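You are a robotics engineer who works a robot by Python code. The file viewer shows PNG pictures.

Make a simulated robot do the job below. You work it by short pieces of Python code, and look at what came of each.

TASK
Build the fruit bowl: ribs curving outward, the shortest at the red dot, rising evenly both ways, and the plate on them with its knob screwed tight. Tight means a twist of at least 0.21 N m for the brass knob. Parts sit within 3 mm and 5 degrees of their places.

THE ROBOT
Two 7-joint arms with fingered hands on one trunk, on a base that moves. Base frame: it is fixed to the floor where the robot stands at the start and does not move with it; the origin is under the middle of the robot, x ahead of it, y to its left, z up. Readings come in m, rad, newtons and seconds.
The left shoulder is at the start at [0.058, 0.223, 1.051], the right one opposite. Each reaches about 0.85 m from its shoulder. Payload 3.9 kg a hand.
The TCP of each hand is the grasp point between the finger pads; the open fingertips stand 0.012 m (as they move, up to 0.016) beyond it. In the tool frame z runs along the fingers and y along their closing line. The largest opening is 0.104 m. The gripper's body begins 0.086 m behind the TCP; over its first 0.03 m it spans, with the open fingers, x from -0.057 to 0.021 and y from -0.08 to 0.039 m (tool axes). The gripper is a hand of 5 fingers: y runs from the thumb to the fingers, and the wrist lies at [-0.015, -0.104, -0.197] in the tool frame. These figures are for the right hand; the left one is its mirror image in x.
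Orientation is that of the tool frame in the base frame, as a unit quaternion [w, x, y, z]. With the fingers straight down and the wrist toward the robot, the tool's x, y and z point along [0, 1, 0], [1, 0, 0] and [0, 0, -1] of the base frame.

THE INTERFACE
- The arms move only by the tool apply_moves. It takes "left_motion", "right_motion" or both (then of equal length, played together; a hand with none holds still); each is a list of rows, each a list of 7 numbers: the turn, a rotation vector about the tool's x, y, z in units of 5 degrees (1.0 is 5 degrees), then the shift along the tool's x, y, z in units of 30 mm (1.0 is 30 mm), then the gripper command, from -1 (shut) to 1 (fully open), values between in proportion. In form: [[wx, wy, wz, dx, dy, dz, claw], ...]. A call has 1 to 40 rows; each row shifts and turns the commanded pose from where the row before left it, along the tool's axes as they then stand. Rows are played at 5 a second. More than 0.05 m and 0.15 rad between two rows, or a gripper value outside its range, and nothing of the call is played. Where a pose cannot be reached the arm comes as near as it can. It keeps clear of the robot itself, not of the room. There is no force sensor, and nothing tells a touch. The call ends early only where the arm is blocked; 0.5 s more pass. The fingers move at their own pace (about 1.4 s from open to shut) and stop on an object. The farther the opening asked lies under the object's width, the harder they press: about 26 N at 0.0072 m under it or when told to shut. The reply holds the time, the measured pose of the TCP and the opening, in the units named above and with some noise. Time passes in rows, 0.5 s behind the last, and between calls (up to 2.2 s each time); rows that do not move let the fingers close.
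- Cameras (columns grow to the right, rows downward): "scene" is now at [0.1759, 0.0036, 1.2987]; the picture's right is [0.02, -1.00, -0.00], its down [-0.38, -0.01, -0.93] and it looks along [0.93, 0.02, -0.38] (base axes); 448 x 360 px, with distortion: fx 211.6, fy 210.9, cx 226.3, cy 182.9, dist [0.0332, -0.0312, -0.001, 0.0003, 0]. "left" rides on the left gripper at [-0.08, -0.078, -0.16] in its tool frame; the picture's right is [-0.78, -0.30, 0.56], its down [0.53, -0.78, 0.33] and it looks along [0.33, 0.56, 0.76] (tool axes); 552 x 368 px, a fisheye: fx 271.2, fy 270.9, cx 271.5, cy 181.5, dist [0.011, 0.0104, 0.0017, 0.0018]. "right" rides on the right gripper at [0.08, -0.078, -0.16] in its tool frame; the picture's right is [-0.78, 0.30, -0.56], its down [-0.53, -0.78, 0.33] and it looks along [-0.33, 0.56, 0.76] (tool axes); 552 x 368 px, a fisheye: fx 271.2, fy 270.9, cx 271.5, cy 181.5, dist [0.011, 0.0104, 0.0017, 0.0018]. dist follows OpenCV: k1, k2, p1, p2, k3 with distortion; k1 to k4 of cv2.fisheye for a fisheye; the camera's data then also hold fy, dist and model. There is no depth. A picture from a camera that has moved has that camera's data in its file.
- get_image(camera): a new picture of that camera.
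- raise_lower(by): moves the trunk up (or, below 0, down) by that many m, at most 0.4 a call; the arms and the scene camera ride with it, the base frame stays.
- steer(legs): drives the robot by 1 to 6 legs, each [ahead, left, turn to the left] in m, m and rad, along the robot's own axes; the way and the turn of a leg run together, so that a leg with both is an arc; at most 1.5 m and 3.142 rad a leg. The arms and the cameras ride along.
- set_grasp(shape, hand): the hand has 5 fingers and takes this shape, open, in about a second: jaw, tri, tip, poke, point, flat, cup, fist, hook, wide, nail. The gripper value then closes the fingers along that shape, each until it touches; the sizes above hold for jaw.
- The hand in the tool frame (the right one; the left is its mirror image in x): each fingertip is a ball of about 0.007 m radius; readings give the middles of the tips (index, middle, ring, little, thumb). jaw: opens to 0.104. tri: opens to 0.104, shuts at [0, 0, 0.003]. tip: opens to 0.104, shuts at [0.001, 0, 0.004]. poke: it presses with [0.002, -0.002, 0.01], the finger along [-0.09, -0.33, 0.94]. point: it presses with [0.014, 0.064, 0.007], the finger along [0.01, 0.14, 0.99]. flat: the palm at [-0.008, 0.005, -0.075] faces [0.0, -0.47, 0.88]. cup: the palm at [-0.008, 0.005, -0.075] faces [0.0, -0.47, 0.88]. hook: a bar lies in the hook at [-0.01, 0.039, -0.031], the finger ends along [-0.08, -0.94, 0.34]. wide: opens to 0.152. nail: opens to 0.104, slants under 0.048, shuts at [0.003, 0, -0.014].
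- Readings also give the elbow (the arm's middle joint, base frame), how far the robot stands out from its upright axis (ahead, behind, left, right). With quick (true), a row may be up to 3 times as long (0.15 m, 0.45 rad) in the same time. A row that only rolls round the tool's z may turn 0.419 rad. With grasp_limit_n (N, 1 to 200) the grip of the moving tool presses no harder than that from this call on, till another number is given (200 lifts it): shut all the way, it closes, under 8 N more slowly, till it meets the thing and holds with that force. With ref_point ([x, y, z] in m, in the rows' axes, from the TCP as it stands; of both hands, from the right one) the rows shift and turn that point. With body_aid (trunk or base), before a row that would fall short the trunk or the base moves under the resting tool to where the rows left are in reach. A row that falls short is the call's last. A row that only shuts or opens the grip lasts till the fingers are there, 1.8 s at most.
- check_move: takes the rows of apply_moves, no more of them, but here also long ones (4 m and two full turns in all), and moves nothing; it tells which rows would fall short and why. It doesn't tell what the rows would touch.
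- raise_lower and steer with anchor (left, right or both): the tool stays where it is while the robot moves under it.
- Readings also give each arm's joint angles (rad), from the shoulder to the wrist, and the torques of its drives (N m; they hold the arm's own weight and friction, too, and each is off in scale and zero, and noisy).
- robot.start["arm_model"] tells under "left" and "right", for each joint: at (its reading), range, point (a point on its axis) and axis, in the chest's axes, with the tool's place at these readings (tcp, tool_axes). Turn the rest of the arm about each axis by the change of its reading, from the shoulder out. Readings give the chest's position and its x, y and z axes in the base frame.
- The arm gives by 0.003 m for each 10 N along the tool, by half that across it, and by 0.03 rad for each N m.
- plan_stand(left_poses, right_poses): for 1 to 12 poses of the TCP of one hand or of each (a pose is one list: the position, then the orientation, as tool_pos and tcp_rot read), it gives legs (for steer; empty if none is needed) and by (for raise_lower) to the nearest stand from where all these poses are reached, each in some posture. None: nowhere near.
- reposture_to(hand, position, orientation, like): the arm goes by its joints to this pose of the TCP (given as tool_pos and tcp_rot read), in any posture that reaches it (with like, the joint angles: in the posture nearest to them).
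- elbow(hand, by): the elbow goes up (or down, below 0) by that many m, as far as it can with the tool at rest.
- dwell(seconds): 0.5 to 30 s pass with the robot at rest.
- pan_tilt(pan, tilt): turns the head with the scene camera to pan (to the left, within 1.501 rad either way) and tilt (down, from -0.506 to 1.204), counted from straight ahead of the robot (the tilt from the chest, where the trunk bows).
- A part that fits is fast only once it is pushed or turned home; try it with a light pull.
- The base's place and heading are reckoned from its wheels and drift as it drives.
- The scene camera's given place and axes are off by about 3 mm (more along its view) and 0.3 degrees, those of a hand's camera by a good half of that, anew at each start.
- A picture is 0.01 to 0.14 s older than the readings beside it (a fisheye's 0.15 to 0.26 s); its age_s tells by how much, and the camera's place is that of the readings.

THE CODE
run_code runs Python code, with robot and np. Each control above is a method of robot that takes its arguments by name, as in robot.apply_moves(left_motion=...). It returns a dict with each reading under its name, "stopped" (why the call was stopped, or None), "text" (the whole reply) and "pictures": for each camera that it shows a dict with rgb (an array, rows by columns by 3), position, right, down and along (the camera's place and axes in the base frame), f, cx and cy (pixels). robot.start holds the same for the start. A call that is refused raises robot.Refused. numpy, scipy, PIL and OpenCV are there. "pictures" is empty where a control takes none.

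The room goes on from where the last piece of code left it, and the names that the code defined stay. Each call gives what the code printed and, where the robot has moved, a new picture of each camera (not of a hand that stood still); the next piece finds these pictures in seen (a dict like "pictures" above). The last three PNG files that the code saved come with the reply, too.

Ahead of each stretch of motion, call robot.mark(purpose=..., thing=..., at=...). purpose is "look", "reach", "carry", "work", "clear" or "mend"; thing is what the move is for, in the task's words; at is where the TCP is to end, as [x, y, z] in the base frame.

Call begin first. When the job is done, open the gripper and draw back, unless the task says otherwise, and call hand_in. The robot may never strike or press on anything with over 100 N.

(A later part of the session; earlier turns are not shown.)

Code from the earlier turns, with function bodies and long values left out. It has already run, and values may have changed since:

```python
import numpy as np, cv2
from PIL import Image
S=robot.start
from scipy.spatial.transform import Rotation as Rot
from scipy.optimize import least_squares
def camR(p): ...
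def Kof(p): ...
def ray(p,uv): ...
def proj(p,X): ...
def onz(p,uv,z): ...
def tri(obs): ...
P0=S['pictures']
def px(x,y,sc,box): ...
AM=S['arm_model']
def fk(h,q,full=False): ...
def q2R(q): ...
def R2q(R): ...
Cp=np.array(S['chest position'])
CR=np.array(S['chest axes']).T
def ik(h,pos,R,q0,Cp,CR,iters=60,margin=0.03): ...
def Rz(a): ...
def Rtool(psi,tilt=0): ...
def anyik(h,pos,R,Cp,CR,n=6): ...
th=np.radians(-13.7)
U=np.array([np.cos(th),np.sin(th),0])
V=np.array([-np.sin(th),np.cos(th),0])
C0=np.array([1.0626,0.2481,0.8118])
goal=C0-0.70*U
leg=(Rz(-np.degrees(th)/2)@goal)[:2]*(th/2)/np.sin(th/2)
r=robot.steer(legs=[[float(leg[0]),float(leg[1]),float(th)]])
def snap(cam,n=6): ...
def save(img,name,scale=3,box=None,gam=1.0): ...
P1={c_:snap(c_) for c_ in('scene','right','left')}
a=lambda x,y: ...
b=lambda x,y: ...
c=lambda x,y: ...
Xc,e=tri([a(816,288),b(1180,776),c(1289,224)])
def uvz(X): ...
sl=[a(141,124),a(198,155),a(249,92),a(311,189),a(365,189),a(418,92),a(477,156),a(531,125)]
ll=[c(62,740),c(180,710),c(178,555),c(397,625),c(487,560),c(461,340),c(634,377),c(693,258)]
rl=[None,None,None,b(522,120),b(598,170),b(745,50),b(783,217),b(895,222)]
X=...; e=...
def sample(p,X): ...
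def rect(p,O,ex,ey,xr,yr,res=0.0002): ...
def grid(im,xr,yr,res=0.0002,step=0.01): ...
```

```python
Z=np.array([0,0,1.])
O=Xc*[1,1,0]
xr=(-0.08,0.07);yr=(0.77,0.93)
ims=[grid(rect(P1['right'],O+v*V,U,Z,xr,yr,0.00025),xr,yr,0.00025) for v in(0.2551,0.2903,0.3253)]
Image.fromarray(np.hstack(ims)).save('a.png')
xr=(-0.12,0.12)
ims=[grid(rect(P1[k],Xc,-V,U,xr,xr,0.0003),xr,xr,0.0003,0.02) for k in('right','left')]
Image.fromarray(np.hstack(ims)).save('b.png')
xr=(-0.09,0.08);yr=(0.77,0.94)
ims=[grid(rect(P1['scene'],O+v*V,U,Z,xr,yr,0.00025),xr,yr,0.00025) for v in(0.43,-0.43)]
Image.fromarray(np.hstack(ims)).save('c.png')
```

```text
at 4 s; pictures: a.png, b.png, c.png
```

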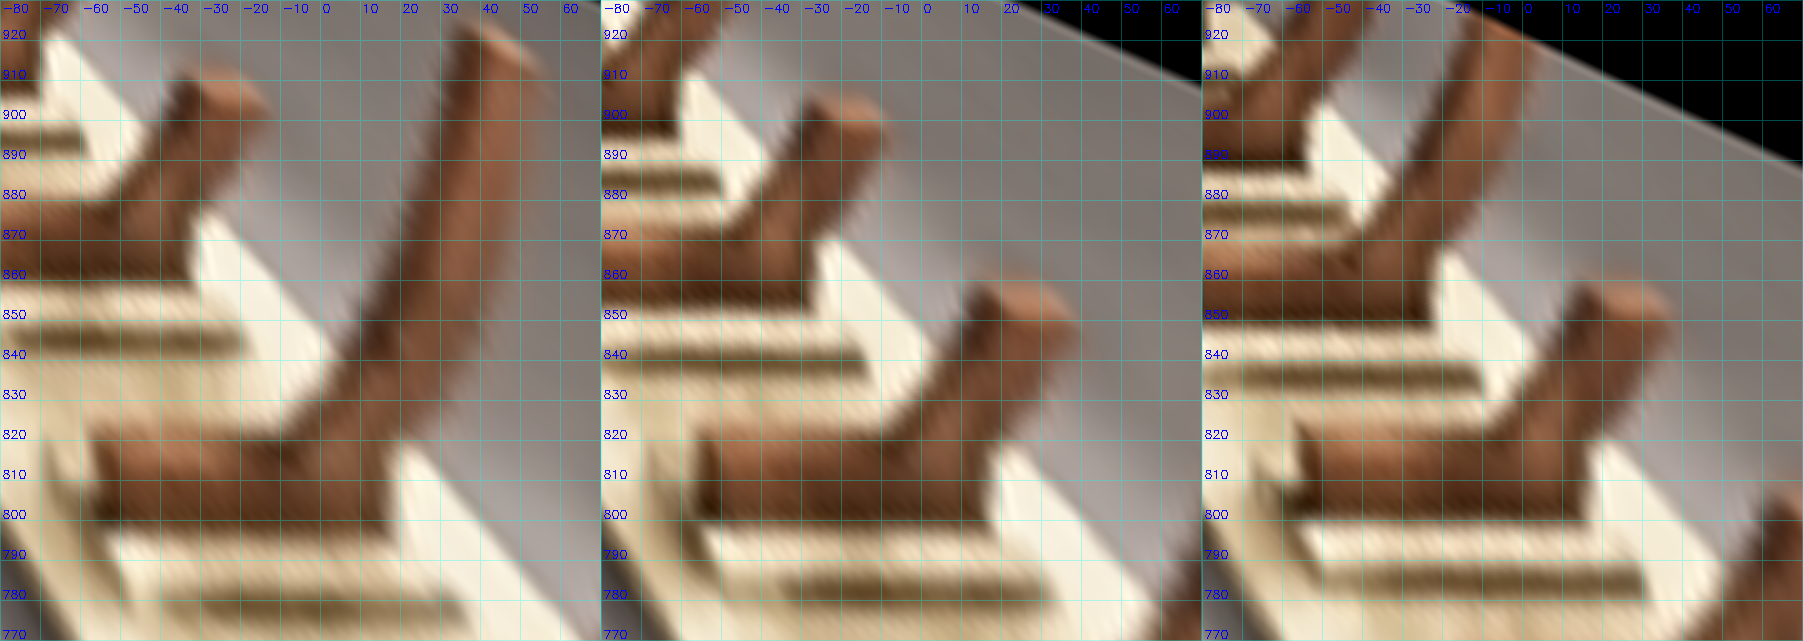

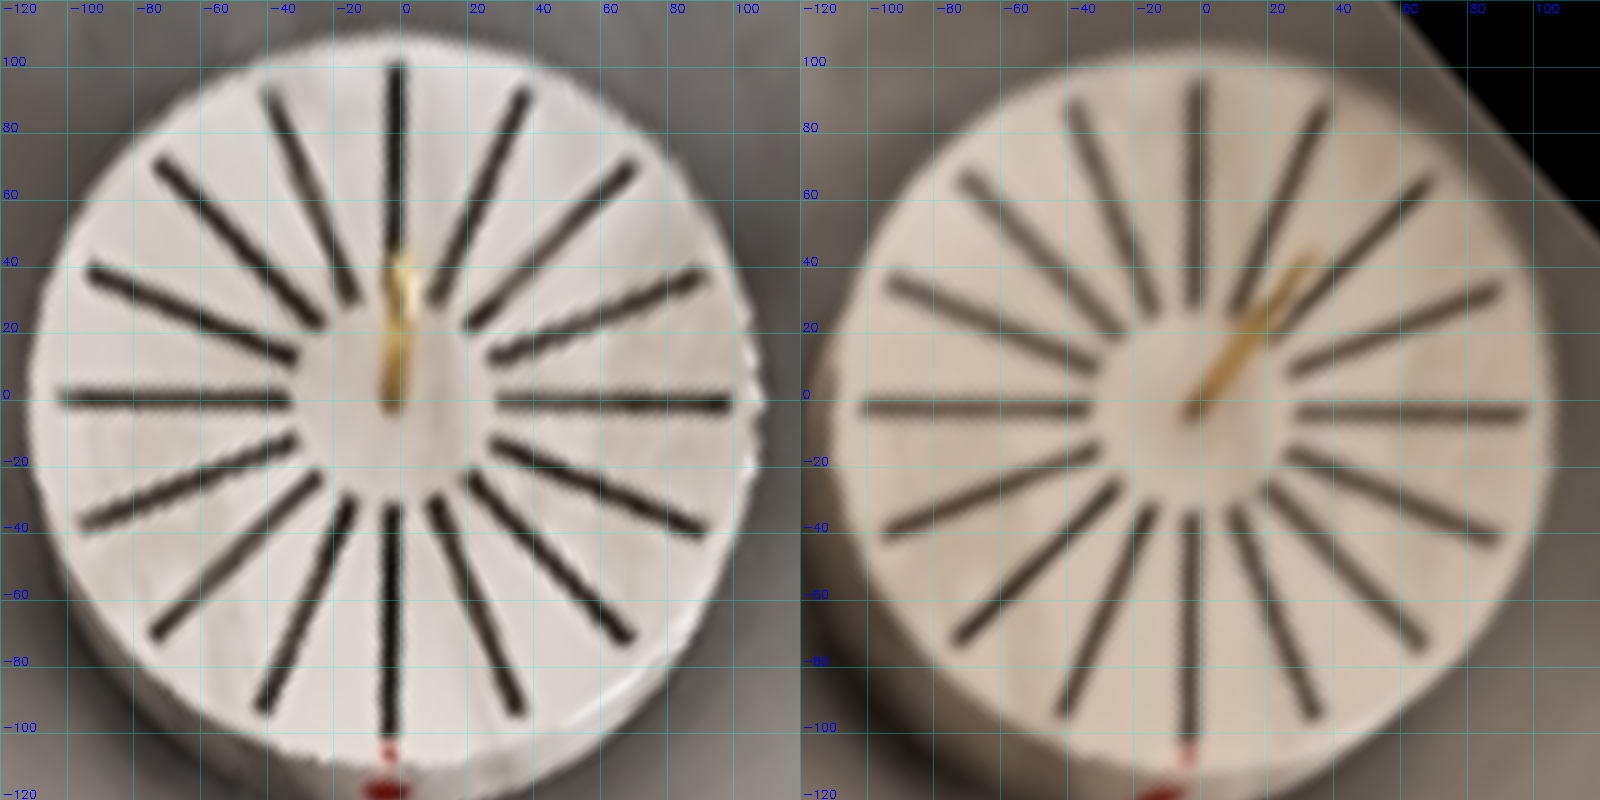

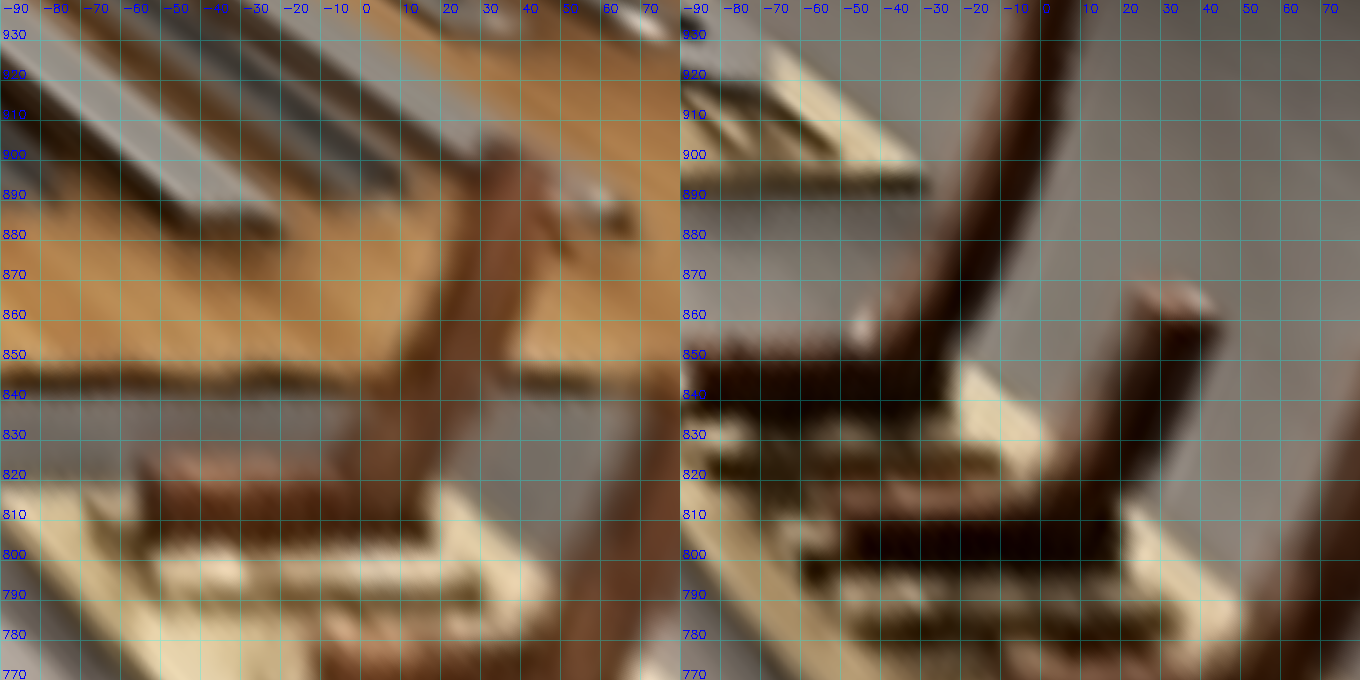

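```python
robot.mark(purpose="look",thing="bowl base and ribs",at=r['right_tool_pos'])
r=robot.pan_tilt(pan=0.0,tilt=0.85)
P2=snap('scene');save(P2['rgb'],'a.png',3)
print(P2['position'],P2['along'])
print([uvz(onz(P2,uv,0.78)) for uv in[(226,359),(226,300)]])
```

```text
[0.5343 0.3844 1.2463] [ 0.5106 -0.1259 -0.8506]
[array([-0.6152,  0.0049,  0.78  ]), array([-0.5269,  0.0048,  0.78  ])]
at 5 s; pictures: scene, a.png
```

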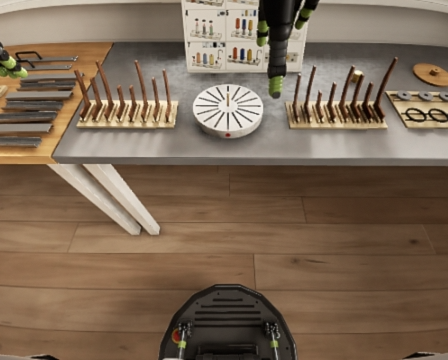

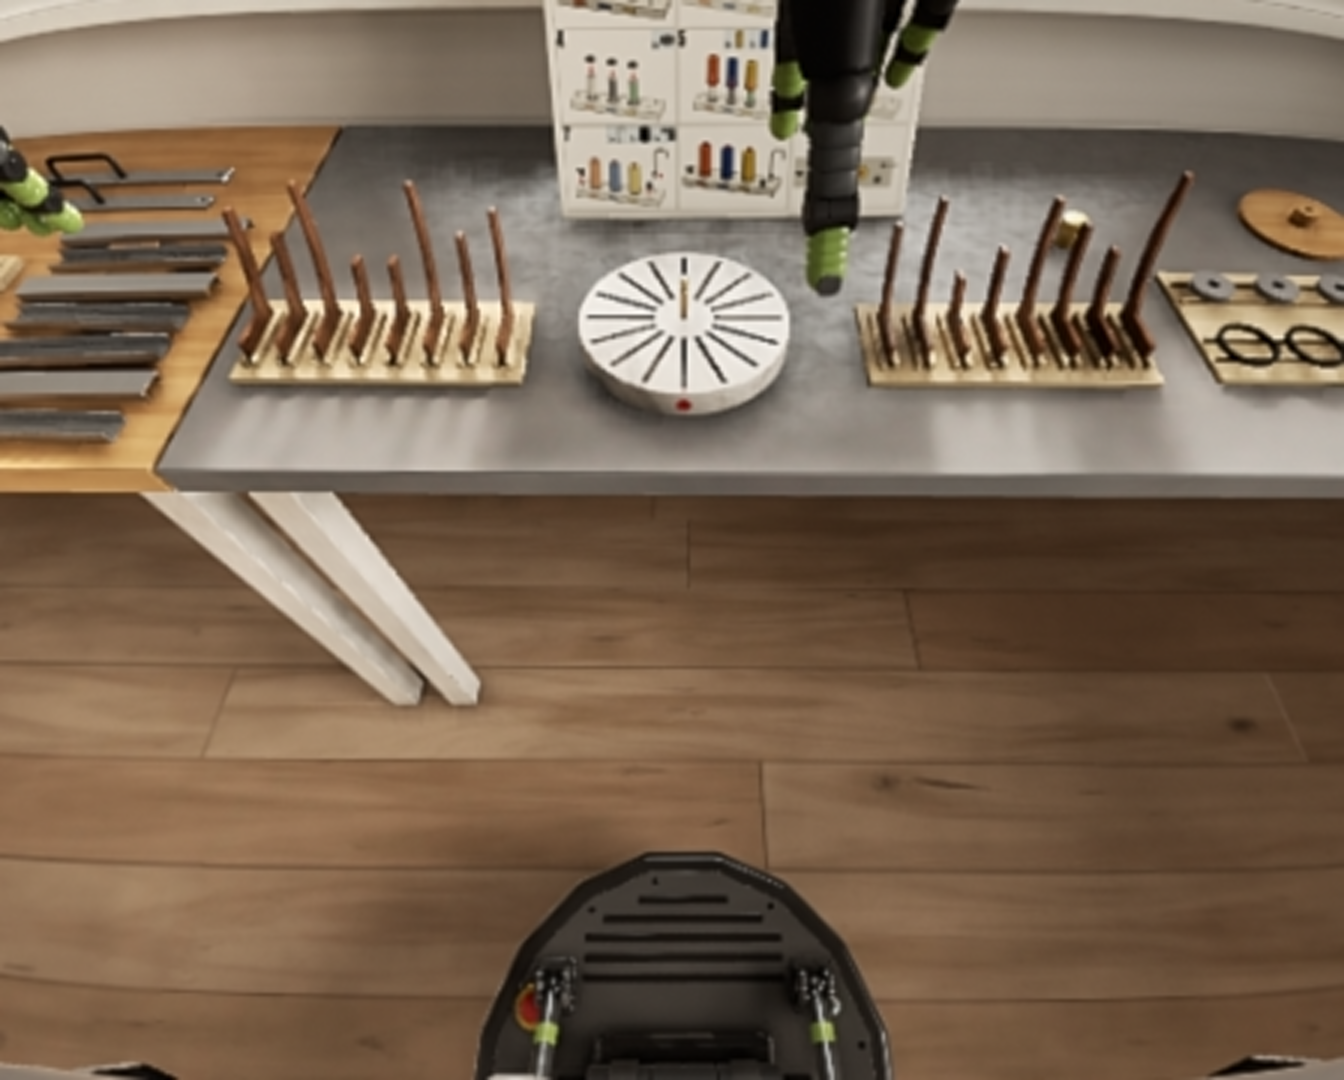

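```python
def iko(h,pos,R,q0,Cp,CR,iters=40,gain=0.05):
    # IK with null-space push away from the limits
    lo,hi=np.array(AM[h]['range']).T
    pt=CR.T@(np.array(pos)-Cp);Rt=CR.T@R;q=np.array(q0,float)
    for it in range(iters):
        p,Rc,pts,ax=fk(h,q,True)
        e=np.r_[pt-p,0.3*Rot.from_matrix(Rt@Rc.T).as_rotvec()]
        J=np.r_[np.cross(ax,p-pts).T,0.3*ax.T]
        Ji=J.T@np.linalg.inv(J@J.T+2e-4*np.eye(6))
        g=np.exp(-(q-lo)/0.2)-np.exp(-(hi-q)/0.2)
        n=np.linalg.svd(J)[2][-1]
        dq=Ji@e+(n*np.clip(n@g,-1,1)*0.15 if it<iters-4 else 0)
        m=np.abs(dq).max()
        if m>0.25:dq*=0.25/m
        q=q+dq
    p,Rc,pts,ax=fk(h,q,True)
    mg=np.minimum(q-lo,hi-q)
    return q,np.linalg.norm(pt-p),mg.min(),int(mg.argmin())+1,Cp+CR@pts[3]
for dz,CR2 in((0,CR),(0.2,np.eye(3))):
  for D in(0.38,0.44):
    Cp2=Cp+[0,0,dz]
    print('dz',dz,'D',D)
    q=np.array(S['right_joint angles'])
    for ps in(0,30,60,90): q,er,mg,j,el=iko('right',[D+0.11*np.cos(np.radians(ps-90)),0.11*np.sin(np.radians(ps-90)),0.92],Rtool(ps),q,Cp2,CR2)
    q90=q
    for rg in(range(90,271,15),range(90,-136,-15)):
        q=q90;s=''
        for ps in rg:
            ph=np.radians(ps-90)
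            q,er,mg,j,el=iko('right',[D+0.12*np.cos(ph),0.12*np.sin(ph),0.92],Rtool(ps),q,Cp2,CR2,20)
            s+=' %d:%.2f(%d)%s'%(ps,mg,j,'!' if er>0.002 else '')
        print(s)
    print(q90)
```

```text
dz 0 D 0.38
 90:-0.60(7) 105:-0.85(7) 120:-1.08(7) 135:-1.27(7) 150:-1.45(7) 165:-1.59(7) 180:-1.71(7) 195:-1.79(7) 210:-1.84(7) 225:-1.80(7) 240:-1.07(6) 255:-0.62(2) 270:-0.54(2)
 90:-0.60(7) 75:-0.32(7) 60:0.01(7) 45:0.37(7) 30:0.27(4) 15:0.13(4) 0:0.03(4) -15:-0.01(4) -30:0.01(4) -45:0.09(4) -60:0.22(4) -75:0.34(2) -90:0.26(2) -105:0.20(2) -120:0.16(2) -135:0.14(2)
[ 1.4481  0.3745 -0.9329  1.606  -1.5655  1.5094 -3.5761]
dz 0 D 0.44
 90:-0.80(7) 105:-1.07(7) 120:-1.33(7) 135:-1.56(7) 150:-1.78(7) 165:-1.94(7) 180:-2.05(7) 195:-2.12(7) 210:-2.18(7) 225:-2.22(7) 240:-2.26(7) 255:-1.11(6) 270:-0.54(6)
 90:-0.80(7) 75:-0.50(7) 60:-0.16(7) 45:0.21(7) 30:0.49(4) 15:0.34(4) 0:0.23(4) -15:0.17(4) -30:0.17(4) -45:0.23(4) -60:0.35(4) -75:0.34(6) -90:0.28(2) -105:0.21(2) -120:0.15(2) -135:0.11(2)
[ 1.5051  0.2829 -0.9336  1.3089 -1.5685  1.5266 -3.7677]
dz 0.2 D 0.38
 90:-0.83(7) 105:-1.12(7) 120:-1.36(7) 135:-1.57(7) 150:-1.75(7) 165:-1.91(7) 180:-2.04(7) 195:-2.15(7) 210:-2.26(7) 225:-2.36(7) 240:-2.47(7) 255:-2.60(7) 270:-2.74(7)
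 90:-0.83(7) 75:-0.44(7) 60:0.17(7) 45:0.51(4) 30:0.33(5) 15:0.19(5) 0:0.13(4) -15:0.09(4) -30:0.11(4) -45:0.19(4) -60:0.31(4) -75:0.23(2) -90:0.19(2) -105:0.16(2) -120:0.14(2) -135:0.14(2)
[ 1.1435  0.4734 -1.3905  1.534  -1.5709  0.9958 -3.7977]
dz 0.2 D 0.44
 90:-1.03(7) 105:-1.33(7) 120:-1.60(7) 135:-1.86(7) 150:-2.09(7) 165:-2.26(7) 180:-2.34(7) 195:-2.41(7) 210:-2.49(7) 225:-2.58(7) 240:-2.68(7) 255:-2.80(7) 270:-2.95(7)
 90:-1.03(7) 75:-0.68(7) 60:-0.18(7) 45:0.45(7) 30:0.48(5) 15:0.30(5) 0:0.23(5) -15:0.25(4) -30:0.24(6) -45:0.26(6) -60:0.31(6) -75:0.31(2) -90:0.24(2) -105:0.19(2) -120:0.15(2) -135:0.11(2)
[ 1.146   0.347  -1.2952  1.2308 -1.5118  1.0909 -4.002 ]
at 5 s; pictures: none, as the robot has not moved
```

```python
def sweep(h,q,D,Cp2,CR2,tilt=0,z=0.92):
    sg=1 if h=='right' else -1
    P=lambda ps:[D+0.12*np.cos(np.radians(ps-90)),sg*0.12*np.sin(np.radians(ps-90)),z]
    for ps in(0,30,60,90): q,er,mg,j,el=iko(h,P(ps),Rtool(sg*ps,sg*tilt),q,Cp2,CR2)
    q90=q
    for rg in(np.arange(90,271,22.5),np.arange(90,-136,-22.5)):
        q=q90;s=''
        for ps in rg:
            q,er,mg,j,el=iko(h,P(ps),Rtool(sg*ps,sg*tilt),q,Cp2,CR2,25)
            s+=' %d:%.2f(%d)%s'%(ps,mg,j,'!' if er>0.002 else '')
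        print(s)
    return q90
qf=np.array(S['right_joint angles']);qf[4]+=np.pi;qf[5]*=-1;qf[6]+=np.pi
for dz,CR2 in((0,CR),(0.1,Rot.from_euler('y',5,degrees=True).as_matrix()),(0.2,np.eye(3))):
  for D in(0.38,0.44):
    print('dz',dz,'D',D)
    print(sweep('right',qf,D,Cp+[0,0,dz],CR2))
print(sweep('left',np.array(S['left_joint angles']),0.41,Cp+[0,0,0.2],np.eye(3)))
```

```text
dz 0 D 0.38
 90:0.86(6) 112:0.67(6) 135:0.47(6) 157:0.32(6) 180:0.23(6) 202:0.18(2) 225:0.17(2) 247:0.20(6) 270:0.19(6)
 90:0.86(6) 67:0.69(4) 45:0.43(4) 22:0.20(4) 0:0.03(4) -22:-0.01(4) -45:0.09(4) -67:0.07(7) -90:-0.02(7) -112:-0.16(7) -135:-0.37(7)
[ 1.8171  0.489  -1.4737  1.5595  1.9581 -1.1391 -0.5418]
dz 0 D 0.44
 90:0.77(6) 112:0.54(2) 135:0.32(2) 157:0.15(2) 180:0.08(6) 202:0.07(6) 225:0.10(6) 247:0.13(6) 270:0.07(7)
 90:0.77(6) 67:0.95(6) 45:0.67(4) 22:0.41(4) 0:0.23(4) -22:0.16(4) -45:0.23(4) -67:0.14(7) -90:0.04(7) -112:-0.10(7) -135:-0.29(7)
[ 1.785   0.3697 -1.427   1.2517  1.9773 -1.2377 -0.7225]
dz 0.1 D 0.38
 90:0.90(2) 112:0.69(2) 135:0.50(2) 157:0.34(2) 180:0.23(2) 202:0.18(2) 225:0.16(2) 247:0.17(2) 270:0.22(2)
 90:0.90(2) 67:0.67(4) 45:0.41(4) 22:0.18(4) 0:0.01(4) -22:-0.03(4) -45:-0.07(7) -67:-0.04(7) -90:-0.12(2) -112:-0.20(7) -135:-0.31(7)
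[ 1.6338  0.4968 -1.6489  1.5781  1.9095 -0.9277 -0.6227]
dz 0.1 D 0.44
 90:0.78(2) 112:0.55(2) 135:0.33(2) 157:0.17(2) 180:0.11(2) 202:0.11(2) 225:0.14(2) 247:0.19(2) 270:0.15(7)
 90:0.78(2) 67:0.92(3) 45:0.65(4) 22:0.39(4) 0:0.21(4) -22:0.14(4) -45:0.17(7) -67:-0.06(7) -90:-0.04(7) -112:-0.16(7) -135:-0.32(7)
[ 1.576   0.3836 -1.5506  1.2723  1.9519 -1.0568 -0.8083]
dz 0.2 D 0.38
 90:0.81(3) 112:0.66(2) 135:0.46(2) 157:0.30(2) 180:0.20(2) 202:0.15(2) 225:0.14(2) 247:0.16(2) 270:0.20(2)
 90:0.81(3) 67:0.66(3) 45:0.51(4) 22:0.28(4) 0:0.13(4) -22:0.09(4) -45:-0.03(7) -67:-0.35(7) -90:-0.53(7) -112:-0.68(6) -135:-0.44(2)
[ 1.4194  0.452  -1.7892  1.487   1.8964 -0.7461 -0.7489]
dz 0.2 D 0.44
 90:0.74(2) 112:0.50(2) 135:0.25(2) 157:0.06(2) 180:0.04(2) 202:0.08(2) 225:0.12(2) 247:0.18(2) 270:0.18(7)
 90:0.74(2) 67:0.79(3) 45:0.72(3) 22:0.49(4) 0:0.31(4) -22:0.21(6) -45:0.16(6) -67:-0.18(7) -90:-0.46(7) -112:-0.23(7) -135:-0.35(7)
[ 1.3516  0.3414 -1.6541  1.1713  1.9655 -0.9048 -0.9536]
 90:0.79(2) 112:0.57(2) 135:0.37(2) 157:0.21(2) 180:0.14(2) 202:0.12(2) 225:0.13(2) 247:0.17(2) 270:0.22(2)
 90:0.79(2) 67:0.89(4) 45:0.62(4) 22:0.39(4) 0:0.22(4) -22:0.03(6) -45:0.08(7) -67:-0.27(7) -90:-0.48(7) -112:-0.61(6) -135:-0.44(6)
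[ 1.1283  0.3863 -1.304   1.3366  1.5978 -1.0705 -0.7908]
at 5 s; pictures: none, as the robot has not moved
```

```python
robot.mark(purpose="reach",thing="ribs in the racks",at=(np.array(r['right_tool_pos'])+0.28*U).tolist())
r=robot.steer(legs=[[0.28,0.0,0.0]])
print(r['text'])
P3={c_:snap(c_) for c_ in('scene','right','left')}
save(P3['scene']['rgb'],'a.png',4,(0,60,448,300))
save(P3['right']['rgb'],'b.png',3)
save(P3['left']['rgb'],'c.png',3)
```

```text
clock: 7.6
left_tool_pos: [1.1565, 0.5834, 1.0444]
left_tcp_rot: [0.0, 0.788, 0.616, -0.001]
left_width: 0.1036
left_shape: jaw
left_fingertips: [[-0.0055, 0.058, 0.003], [0.0113, 0.0586, 0.0041], [0.0286, 0.0603, 0.0002], [0.0426, 0.0565, -0.0185], [0.0001, -0.0598, 0.0019]]
left_joint angles: [1.351, 1.112, -0.321, 2.082, 1.339, -1.981, 0.658]
left_joint torques: [9.54, 3.67, 5.03, 0.05, -0.38, 0.38, -0.08]
left_elbow: [0.9828, 0.8032, 1.0116]
right_tool_pos: [1.0687, 0.1967, 1.0861]
right_tcp_rot: [-0.001, 0.788, 0.616, -0.003]
right_width: 0.1037
right_shape: jaw
right_fingertips: [[0.0055, 0.0574, 0.0028], [-0.0104, 0.0589, 0.0037], [-0.028, 0.0589, 0.0004], [-0.043, 0.0566, -0.0188], [0.0002, -0.059, 0.002]]
right_joint angles: [2.253, 0.487, -1.339, 1.937, -1.618, 1.772, -1.709]
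right_joint torques: [11.72, -0.77, 5.55, -2.51, -0.84, -0.23, -0.04]
right_elbow: [0.8788, -0.0749, 1.204]
trunk travel left (down, up): [-0.175, 0.216]
robot x, y, heading: [0.6546, 0.3528, -0.24]
stands out: [0.511, 0.423, 0.595, 0.424]
chest position: [0.6791, 0.3481, 1.0557]
chest axes: [[0.9566, -0.2374, -0.1689], [0.2406, 0.9706, -0.0012], [0.1642, -0.0395, 0.9856]]
head pan, tilt: [0.002, 0.848]
at 8 s; pictures: scene, right, left, a.png, b.png, c.png
```

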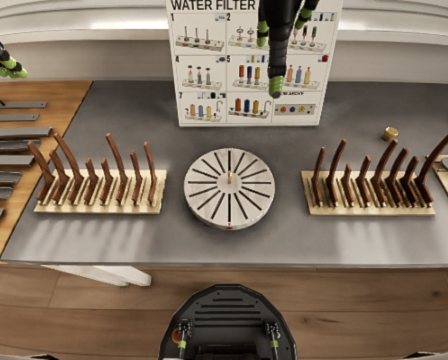

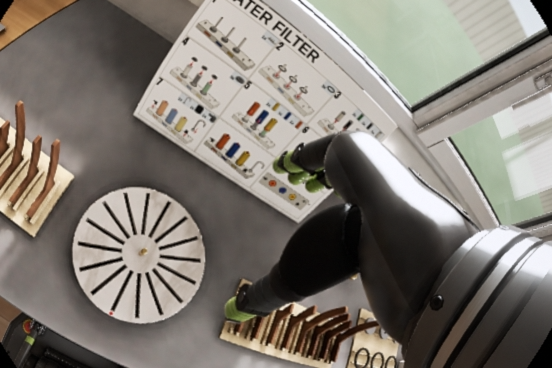

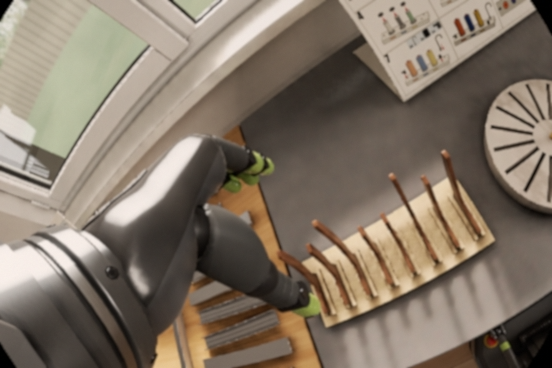

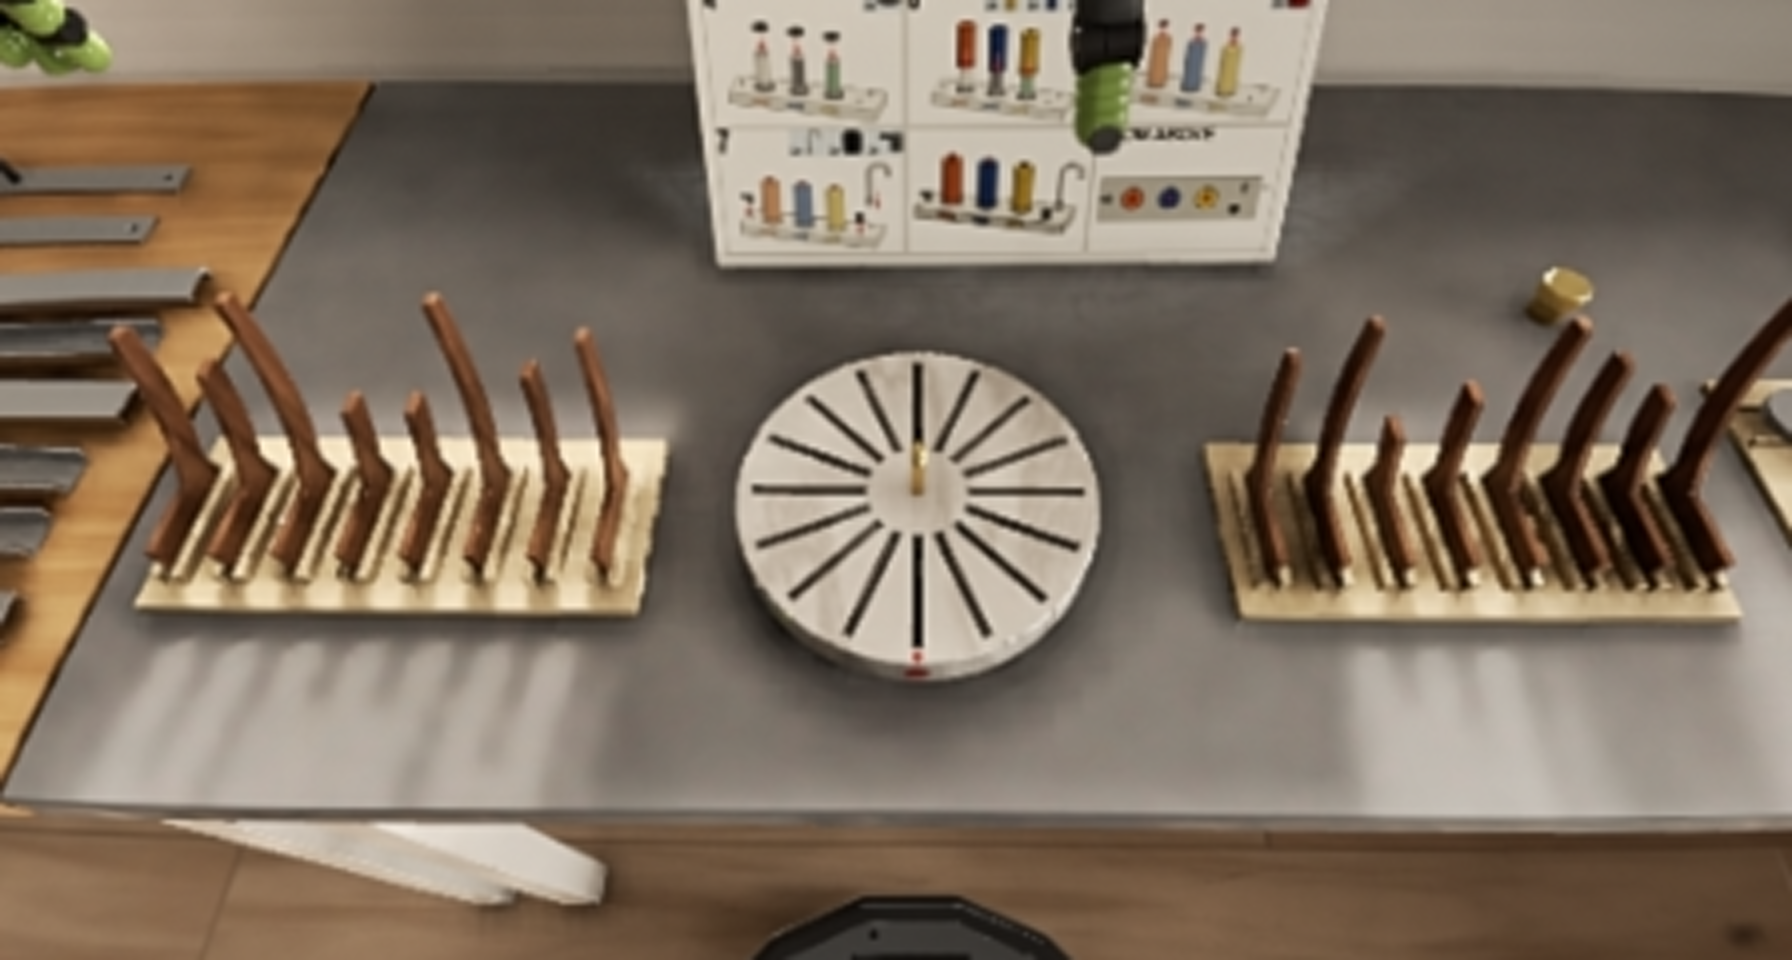

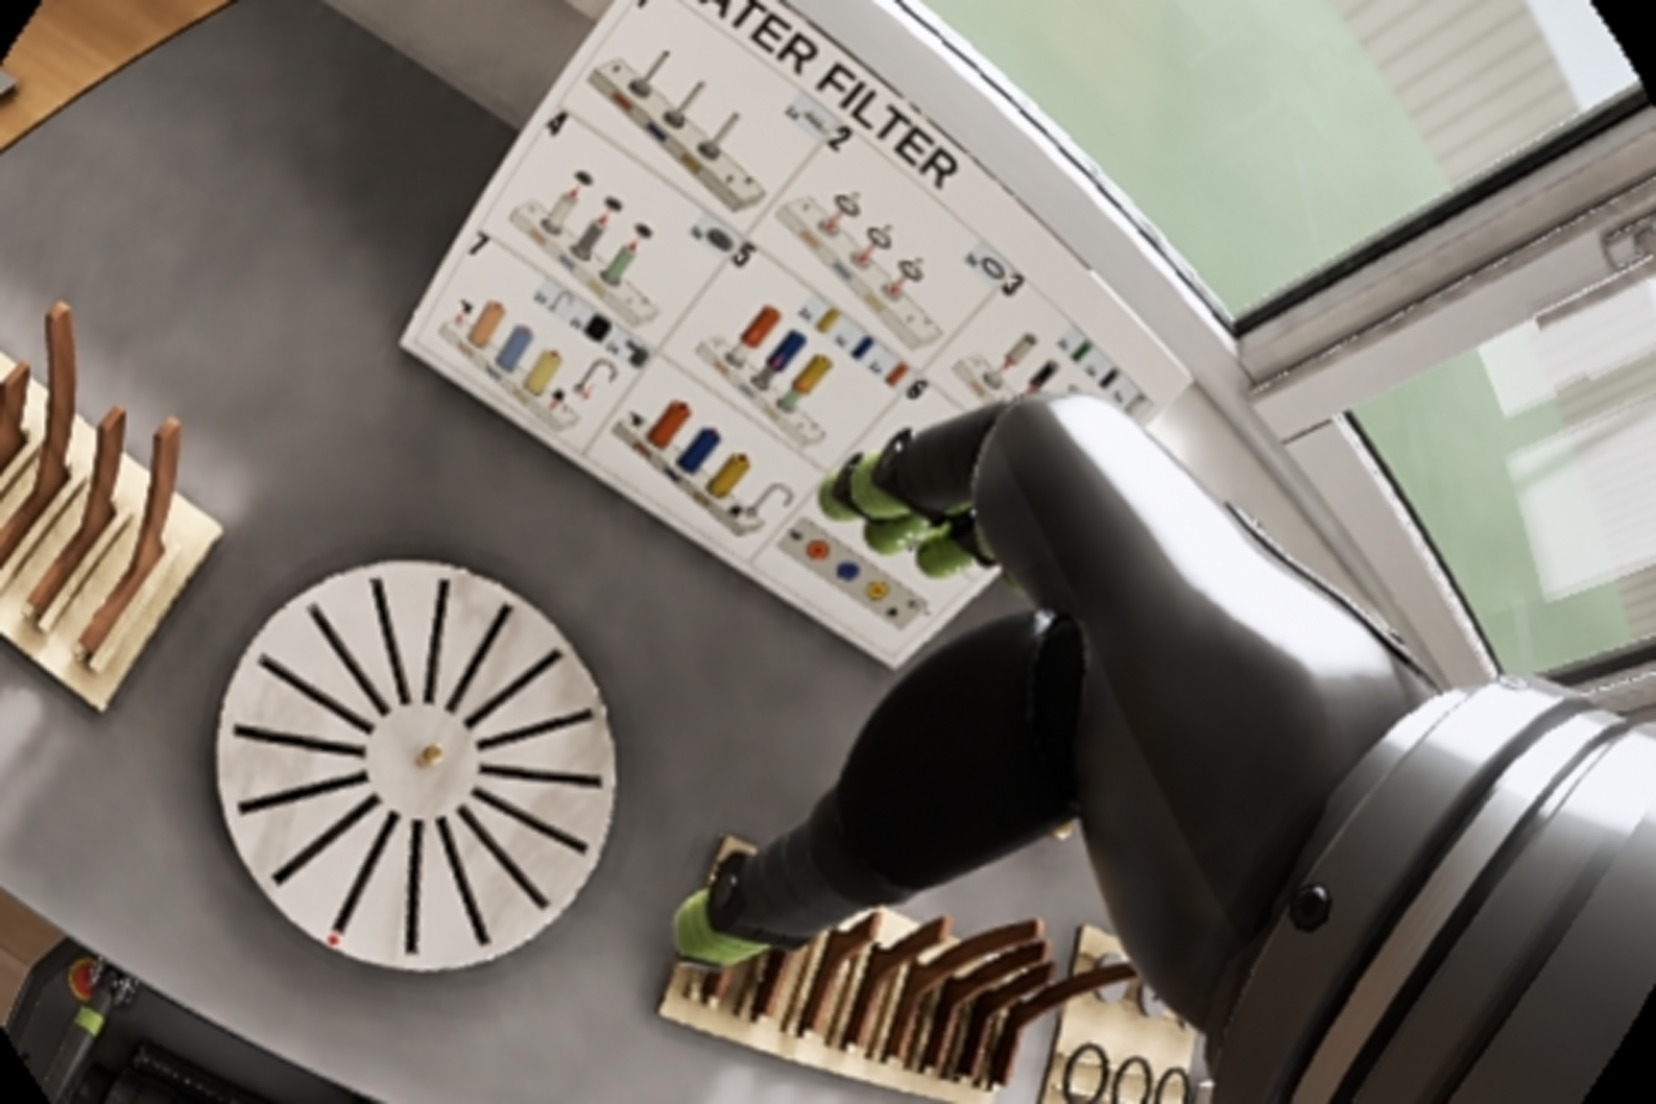

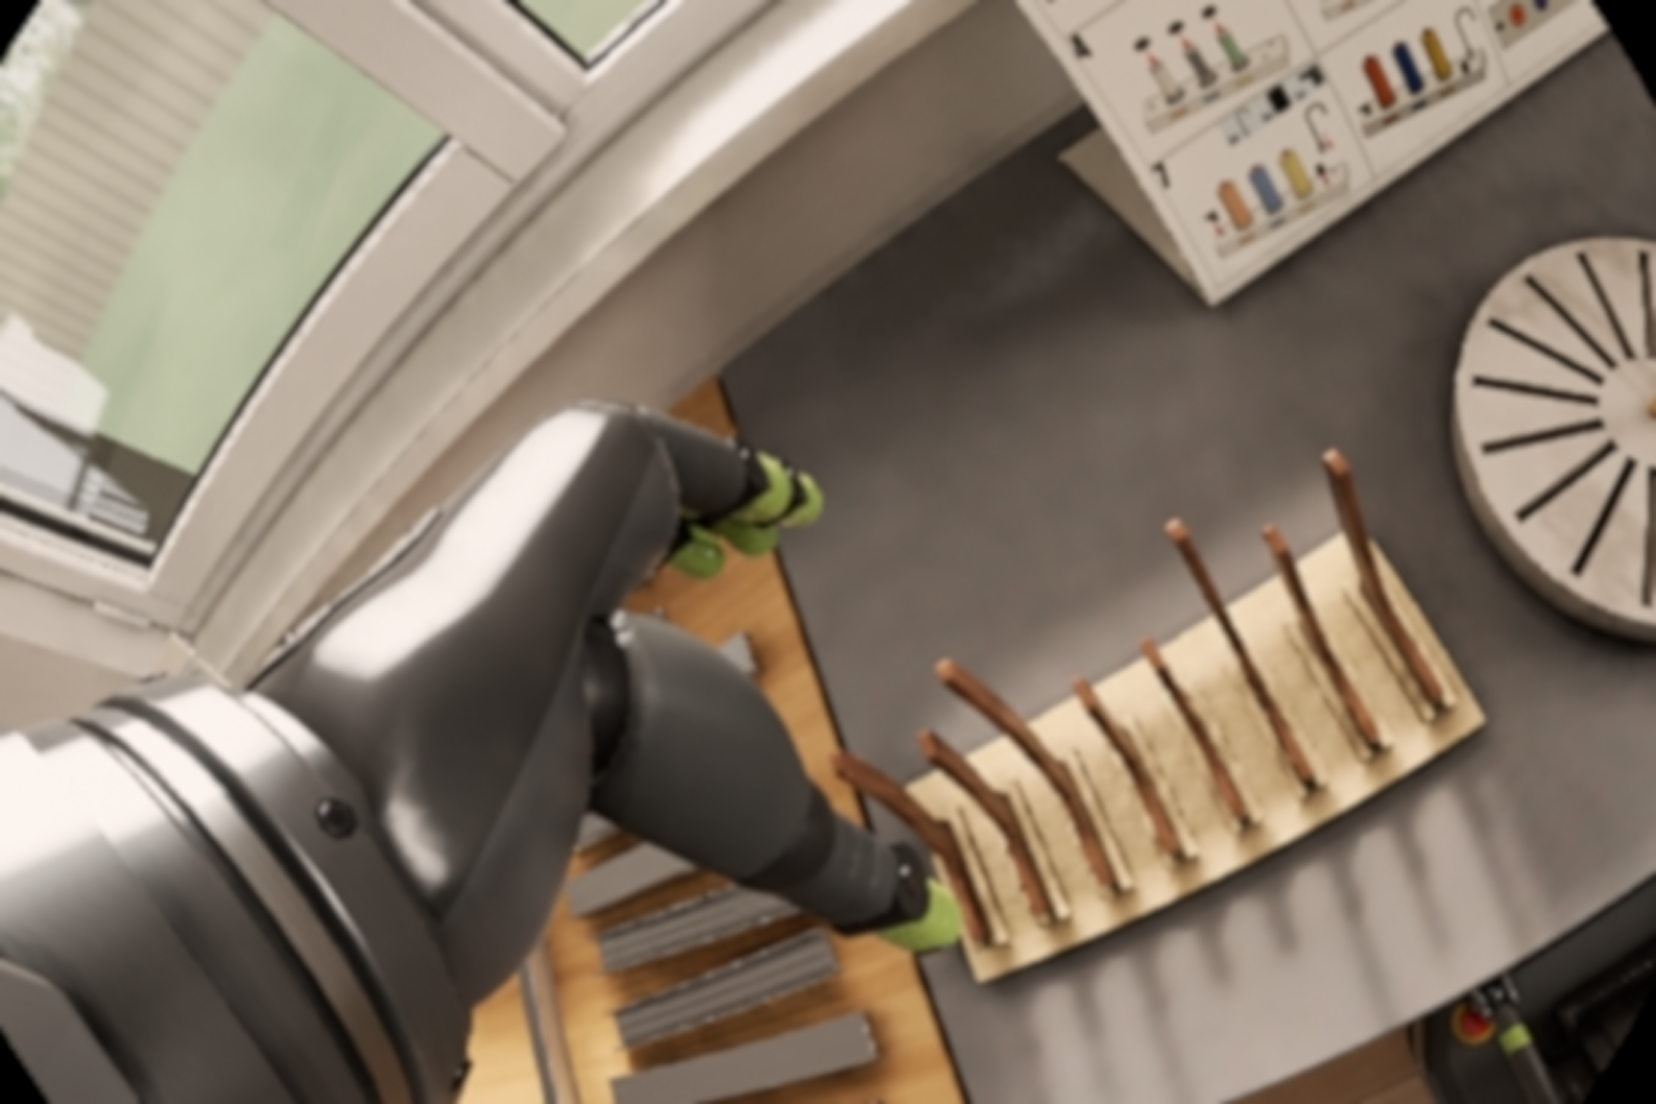

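```python
r3=r
for nm,rr,PP in(('start',S,P0),('now',r3,P3)):
    for h in('left','right'):
        R=q2R(rr[h+'_tcp_rot']);p=PP[h]
        print(nm,h,R.T@(p['position']-rr[h+'_tool_pos']),np.degrees(Rot.from_matrix(R.T@camR(p)).as_rotvec()))
g=robot.get_image(camera='right');print(g.keys());print(g['pictures']['right']['position'],P3['right']['position'])
from scipy.ndimage import map_coordinates,gaussian_filter1d
def lin(p):
    if 'lin' not in p: p['lin']=(np.asarray(p['rgb'],float)/255)**2.2
    return p['lin']
def samp(img,uv): return map_coordinates(img,[uv[...,1],uv[...,0]],order=1,mode='nearest')
def moved(p,x):
    q=dict(p);R=Rot.from_rotvec(x[3:6]).as_matrix()@camR(p)
    q['position']=p['position']+x[:3];q['right'],q['down'],q['along']=R.T;return q
def slotdir(k,D):  # k: slot index, 0 at the red dot, + to the left
    an=D['yaw']+np.pi-k*np.pi/8
    return np.array([np.cos(an),np.sin(an),0]),np.array([-np.sin(an),np.cos(an),0])
def inimg(p,uv,m=3):
    h,w=p['rgb'].shape[:2];return (uv[...,0]>m)&(uv[...,0]<w-1-m)&(uv[...,1]>m)&(uv[...,1]<h-1-m)
def meas_slots(p,D,ks=range(-7,9),half=0.0065):
    # gives (k, kind, r, pixel, width); kind 0: point on the middle line, 1: inner end, 2: outer end
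    rgb=np.asarray(p['rgb'],float);G=rgb.mean(2);out=[]
    for k in ks:
        e,n=slotdir(k,D)
        ok=[]
        for rr in(0.043,0.055,0.067,0.079,0.091):
            t=np.linspace(-half,half,53);s=np.linspace(-0.005,0.005,11)
            X=D['c']+(rr+s)[:,None,None]*e+t[None,:,None]*n
            uv=proj(p,X.reshape(-1,3)).reshape(11,53,2)
            if not inimg(p,uv).all():continue
            col=np.stack([samp(rgb[...,i],uv).mean(0) for i in range(3)],1);pr=col.mean(1)
            l,rt=pr[:4].mean(),pr[-4:].mean()
            if min(l,rt)<90 or abs(l-rt)>0.12*max(l,rt):continue
            if (col[:,0]-col[:,2]).max()>0.30*max(l,rt) or (col[:,1]-col[:,0]).max()>8:continue
            d=1-pr/np.linspace(l,rt,53)
            if d.max()<0.35:continue
            w=np.clip(d-0.15*d.max(),0,None);t0=(w*t).sum()/w.sum()
            out.append((k,0,rr,proj(p,D['c']+rr*e+t0*n),d.sum()*(t[1]-t[0]),d.max()));ok.append((rr,t0))
        if len(ok)>=2:
            for kind,r0,sg,need in((1,D['ri'],-1,0.043),(2,D['ro'],1,0.091)):
                if need not in [o[0] for o in ok]:continue
                t0=[o[1] for o in ok if o[0]==need][0]
                s=np.linspace(-0.007,0.005,49);t=t0+np.linspace(-0.0012,0.0012,5)
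                X=D['c']+(r0+sg*s)[:,None,None]*e+t[None,:,None]*n
                uv=proj(p,X.reshape(-1,3)).reshape(49,5,2)
                if not inimg(p,uv).all():continue
                pr=samp(G,uv).mean(1);lo_,hi_=pr[:8].mean(),pr[-6:].mean()
                if hi_<90 or lo_>0.65*hi_ or (k==0 and kind==2):continue
                i=np.argmax(pr>(lo_+hi_)/2)
                if i<8:continue
                s0=np.interp((lo_+hi_)/2,pr[i-1:i+1],s[i-1:i+1])
                out.append((k,kind,r0,proj(p,D['c']+(r0+sg*s0)*e+t0*n),0,0))
    return out
def slot_res(p,D,M):
    uv=np.array([m[3] for m in M]);X=onz(p,uv,D['c'][2])-D['c'];res=[]
    for m,x in zip(M,X):
        e,n=slotdir(m[0],D)
        res.append(x@n if m[1]==0 else (x@e-(D['ri'] if m[1]==1 else D['ro']))*0.7)
    return np.array(res)
def fit_disc_xy(p,D0,ks=range(-7,9),freez=False,it=3):
    D=dict(D0)
    for i in range(it):
        M=meas_slots(p,D,ks,0.009 if i==0 else 0.0065)
        def mk(x): return dict(D,c=D['c']+[x[0],x[1],x[3] if freez else 0],yaw=D['yaw']+x[2])
        s=least_squares(lambda x:np.r_[slot_res(p,mk(x),M)*1e3,x[3]],np.zeros(4),loss='soft_l1',f_scale=0.2,x_scale=1e-3)
        D=mk(s.x)
    return D,M,np.sqrt(np.mean(s.fun**2))
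a=lambda x,y:(P3['scene'],px(x,y,4,(0,60)))
b=lambda x,y:(P3['right'],px(x,y,3,(0,0)))
c=lambda x,y:(P3['left'],px(x,y,3,(0,0)))
X,e=tri([a(917,492),b(423,761)]);print(X,e)
D0=dict(c=np.array([1.0674,0.2496,0.8055]),yaw=th,ri=0.0305,ro=0.1005)
for nm,p in(('1r',P1['right']),('1l',P1['left']),('3r',P3['right']),('3l',P3['left']),('3s',P3['scene'])):
    D,M,rms=fit_disc_xy(p,D0)
    W=[m[4] for m in M if m[1]==0]
    res=slot_res(p,D,M)
    print(nm,D['c'],np.degrees(D['yaw']),len(M),round(rms,3),'w',np.median(W),'ri',np.median([x/0.7 for x,m in zip(res,M) if m[1]==1]),'ro',np.median([x/0.7 for x,m in zip(res,M) if m[1]==2]))
```

```text
start left [-0.0785 -0.0762 -0.1589] [ -38.4686  -38.7154 -143.6818]
start right [ 0.0797 -0.0776 -0.1608] [-38.6213  38.5421 143.5203]
now left [-0.0796 -0.0771 -0.1606] [ -38.4915  -38.2222 -143.6938]
now right [ 0.0786 -0.0769 -0.159 ] [-38.4506  38.5903 143.6671]
dict_keys(['stopped', 'text', 'taken', 'pictures'])
[1.014  0.2919 1.2452] [1.014  0.2919 1.2452]
[1.066  0.2474 0.8134] [array([-0.7,  0.1]), array([1. , 0.4])]
1r [1.0677 0.2517 0.8055] -14.19164523410608 110 0.294 w 0.004148401894348768 ri 0.0004760284003184206 ro 0.0006985531761615482
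1l [1.0648 0.2525 0.8055] -14.432450987263385 105 0.373 w 0.002973114689519177 ri 0.00018982007437656073 ro -0.0011125956435732859
3r [1.0672 0.2488 0.8055] -14.508859032287893 109 0.151 w 0.005046966192826023 ri 0.000262592092363078 ro 0.00022387139047615187
3l [1.0665 0.2492 0.8055] -14.641243423016972 49 0.272 w 0.003990648180774351 ri 9.331812387394084e-05 ro -0.001008059408160622
3s [1.0717 0.2442 0.8055] -14.223961955253246 111 0.611 w 0.00439633198710041 ri 0.0007869578640224799 ro 0.0017624634732807535
at 8 s; pictures: none, as the robot has not moved
```

```python
th=np.radians(-14.4);U=np.array([np.cos(th),np.sin(th),0]);V=np.array([-np.sin(th),np.cos(th),0])
Xc=np.array([1.0672,0.249,0.8075]);O=Xc*[1,1,0]
def W(u,v,z): return O+u*U+v*V+z*Z
s2=lambda x,y:(P2,px(x,y,3,(0,0)))
sr=[a(1293,353),a(1376,320),a(1394,419),a(1472,385),a(1583,320),a(1622,355),a(1662,388),None]
s2r=[s2(898,225),s2(944,199),s2(960,273),s2(1004,247),s2(1061,199),s2(1087,225),s2(1116,248),s2(1188,174)]
br=[None,None,b(878,915),b(946,922),b(1036,925),b(1045,947),b(1051,968),None]
for i in range(7):
    X,e=tri([o for o in(sr[i],s2r[i],br[i]) if o]);print('R',i,uvz(X),e)
sl=[a(120,330),a(208,364),a(226,295),a(353,395),a(415,395),a(432,296),a(530,364),a(583,331)]
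ll=[c(838,760),c(928,738),c(945,665),c(1080,685),c(1149,645),c(1175,524),c(1270,532),c(1333,456)]
rl=[None]*5+[b(60,306),b(116,411),b(170,422)]
for i in range(8):
    X,e=tri([o for o in(sl[i],ll[i],rl[i]) if o]);print('L',i,uvz(X),e)
print('knob',[uvz(x) for x in tri([a(1567,287),s2(1074,219)])[:1]])
print('card top',uvz(tri([b(1187,378),(P1['right'],(384,66))])[0]))
Cp=np.array(r3['chest position']);CR=np.array(r3['chest axes']).T
def RT(psi,tilt=0): return Rtool(psi+np.degrees(th),tilt)
q0=np.array(r3['right_joint angles'])
q1,er,mg,j,el=iko('right',W(0.045,-0.435,1.02),RT(90),[1.5,0.8,-1.3,1.3,1.9,-1.2,-0.7],Cp,CR,80);print(q1,er,mg,j,uvz(el))
for t in np.linspace(0,1,11):
    p,R,pts,ax=fk('right',q0+(q1-q0)*t,True);print(round(t,1),uvz(Cp+CR@p),'wrist',uvz(Cp+CR@pts[5]),'cam',uvz(Cp+CR@(p+R@[0.08,-0.078,-0.16])))
```

```text
R 0 [ 0.0462 -0.2078  0.8861] [array([-1. ,  0.3]), array([ 0.7, -0.4])]
R 1 [ 0.0491 -0.2436  0.9096] [array([-0.7,  0.3]), array([ 0.5, -0.3])]
R 2 [ 0.0311 -0.2775  0.8442] [array([-1.7,  0.8]), array([-0.1, -0. ]), array([2.1, 0.3])]
R 3 [ 0.0385 -0.3126  0.867 ] [array([-1.5,  0.8]), array([-0.4,  0.2]), array([2.3, 0.3])]
R 4 [ 0.0479 -0.3494  0.909 ] [array([-2.1,  1.2]), array([-0.7,  0.4]), array([3.2, 0.4])]
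R 5 [ 0.0432 -0.3845  0.8873] [array([-1.7,  1. ]), array([-0.4,  0.2]), array([2.3, 0.2])]
R 6 [ 0.0371 -0.4204  0.8668] [array([-1.2,  1. ]), array([-1. ,  0.5]), array([2.5, 0.1])]
L 0 [0.0412 0.4248 0.9038] [array([ 0., -0.]), array([-0. ,  0.1])]
L 1 [0.0386 0.3915 0.8796] [array([ 0.2, -0.2]), array([-0.1,  0.4])]
L 2 [0.0475 0.3563 0.9233] [array([-0.2,  0.1]), array([ 0. , -0.4])]
L 3 [0.0344 0.323  0.8564] [array([-0.3,  0.3]), array([ 0.1, -0.7])]
L 4 [0.0344 0.2873 0.8568] [array([-0.4,  0.4]), array([ 0.1, -1. ])]
L 5 [0.0507 0.2524 0.919 ] [array([-0.2,  0.7]), array([-0.1, -1.6]), array([-0.4, -0.1])]
L 6 [0.0435 0.2175 0.8733] [array([-0.5,  0.8]), array([ 0.1, -1.5]), array([ 0. , -0.3])]
L 7 [0.0479 0.1815 0.8959] [array([-0.6,  0.9]), array([-0.1, -2. ]), array([0., 0.])]
knob [array([ 0.1603, -0.4436,  0.825 ])]
card top [ 0.3924 -0.2737  1.0218]
[ 2.2378  1.1577 -1.7564  1.143   2.312  -1.8406 -1.3782] 8.287026605300605e-15 0.16657810477926338 6 [-0.2253 -0.5155  1.118 ]
0.0 [ 0.0127 -0.0519  1.0868] wrist [-0.0912 -0.0675  1.2843] cam [-0.0656  0.0276  1.247 ]
0.1 [-0.0292  0.0078  1.0941] wrist [-0.0554 -0.0958  1.2905] cam [-0.0458  0.0091  1.2885]
0.2 [-0.0461  0.0535  1.169 ] wrist [-0.022  -0.1301  1.2943] cam [-0.0009 -0.0359  1.3364]
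0.3 [-0.0053  0.0529  1.2827] wrist [ 0.008  -0.17    1.2953] cam [ 0.0618 -0.1112  1.3642]
0.4 [ 0.0904 -0.016   1.3787] wrist [ 0.0337 -0.2148  1.2933] cam [ 0.1201 -0.2072  1.3531]
0.5 [ 0.2027 -0.1441  1.4052] wrist [ 0.0543 -0.2638  1.2882] cam [ 0.151  -0.3027  1.3038]
0.6 [ 0.2815 -0.2906  1.345 ] wrist [ 0.0691 -0.3162  1.28  ] cam [ 0.1439 -0.3763  1.2364]
0.7 [ 0.2943 -0.4046  1.2258] wrist [ 0.0774 -0.371   1.2687] cam [ 0.1053 -0.4196  1.1794]
0.8 [ 0.2412 -0.4559  1.1032] wrist [ 0.0788 -0.4272  1.2543] cam [ 0.053  -0.4427  1.1533]
0.9 [ 0.1479 -0.4531  1.0286] wrist [ 0.0731 -0.4837  1.2371] cam [ 0.0038 -0.4676  1.1593]
1.0 [ 0.045 -0.435  1.02 ] wrist [ 0.06   -0.5394  1.2172] cam [-0.035 -0.513  1.18 ]
at 8 s; pictures: none, as the robot has not moved
```

```python
tgt=W(0.045,-0.452,1.02)
robot.mark(purpose="reach",thing="tallest rib",at=W(0.045,-0.455,0.92).tolist())
r=robot.set_grasp(shape="tip",hand="right")
print(r['right_fingertips'],r['right_width'])
q1,er,mg,j,el=iko('right',tgt,RT(90),q1,Cp,CR,60)
try:
    r=robot.reposture_to(hand="right",position=tgt.tolist(),orientation=R2q(RT(90)),like=q1.tolist())
    print(r['text'])
except robot.Refused as ex: print('refused',ex)
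```

```text
[[0.0003, 0.0578, 0.0032], [-0.0098, -0.003, -0.0455], [-0.0254, -0.0066, -0.0531], [-0.0353, -0.0089, -0.0559], [0.0002, -0.059, 0.002]] 0.1035
clock: 16.5
left_tool_pos: [1.156, 0.5817, 1.045]
left_tcp_rot: [0.0, 0.787, 0.617, 0.0]
left_width: 0.1036
left_shape: jaw
left_fingertips: [[-0.0055, 0.058, 0.003], [0.0113, 0.0586, 0.0041], [0.0286, 0.0603, 0.0002], [0.0426, 0.0565, -0.0185], [0.0001, -0.0598, 0.0019]]
left_joint angles: [1.365, 1.108, -0.319, 2.079, 1.34, -1.991, 0.658]
left_joint torques: [8.78, 2.62, 4.61, -0.37, -0.41, 0.49, -0.13]
left_elbow: [0.9833, 0.7964, 1.0074]
right_tool_pos: [0.9994, -0.2007, 1.0181]
right_tcp_rot: [0.0, 0.125, 0.992, 0.0]
right_width: 0.104
right_shape: tip
right_fingertips: [[-0.0001, 0.0579, 0.0021], [-0.0087, -0.0042, -0.0466], [-0.0248, -0.0076, -0.055], [-0.0367, -0.0082, -0.062], [0.0007, -0.0606, 0.0017]]
right_joint angles: [2.267, 1.152, -1.792, 1.084, 2.313, -1.874, -1.428]
right_joint torques: [10.57, -6.69, 5.86, -0.32, 0.39, -0.11, 0.0]
right_elbow: [0.7196, -0.1943, 1.1172]
trunk travel left (down, up): [-0.175, 0.216]
robot x, y, heading: [0.6546, 0.3528, -0.24]
stands out: [0.525, 0.425, 0.593, 0.613]
chest position: [0.6788, 0.3448, 1.0533]
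chest axes: [[0.9561, -0.2369, -0.1724], [0.2406, 0.9706, 0.0004], [0.1672, -0.0419, 0.985]]
head pan, tilt: [0.002, 0.848]
at 17 s; pictures: scene, right
```

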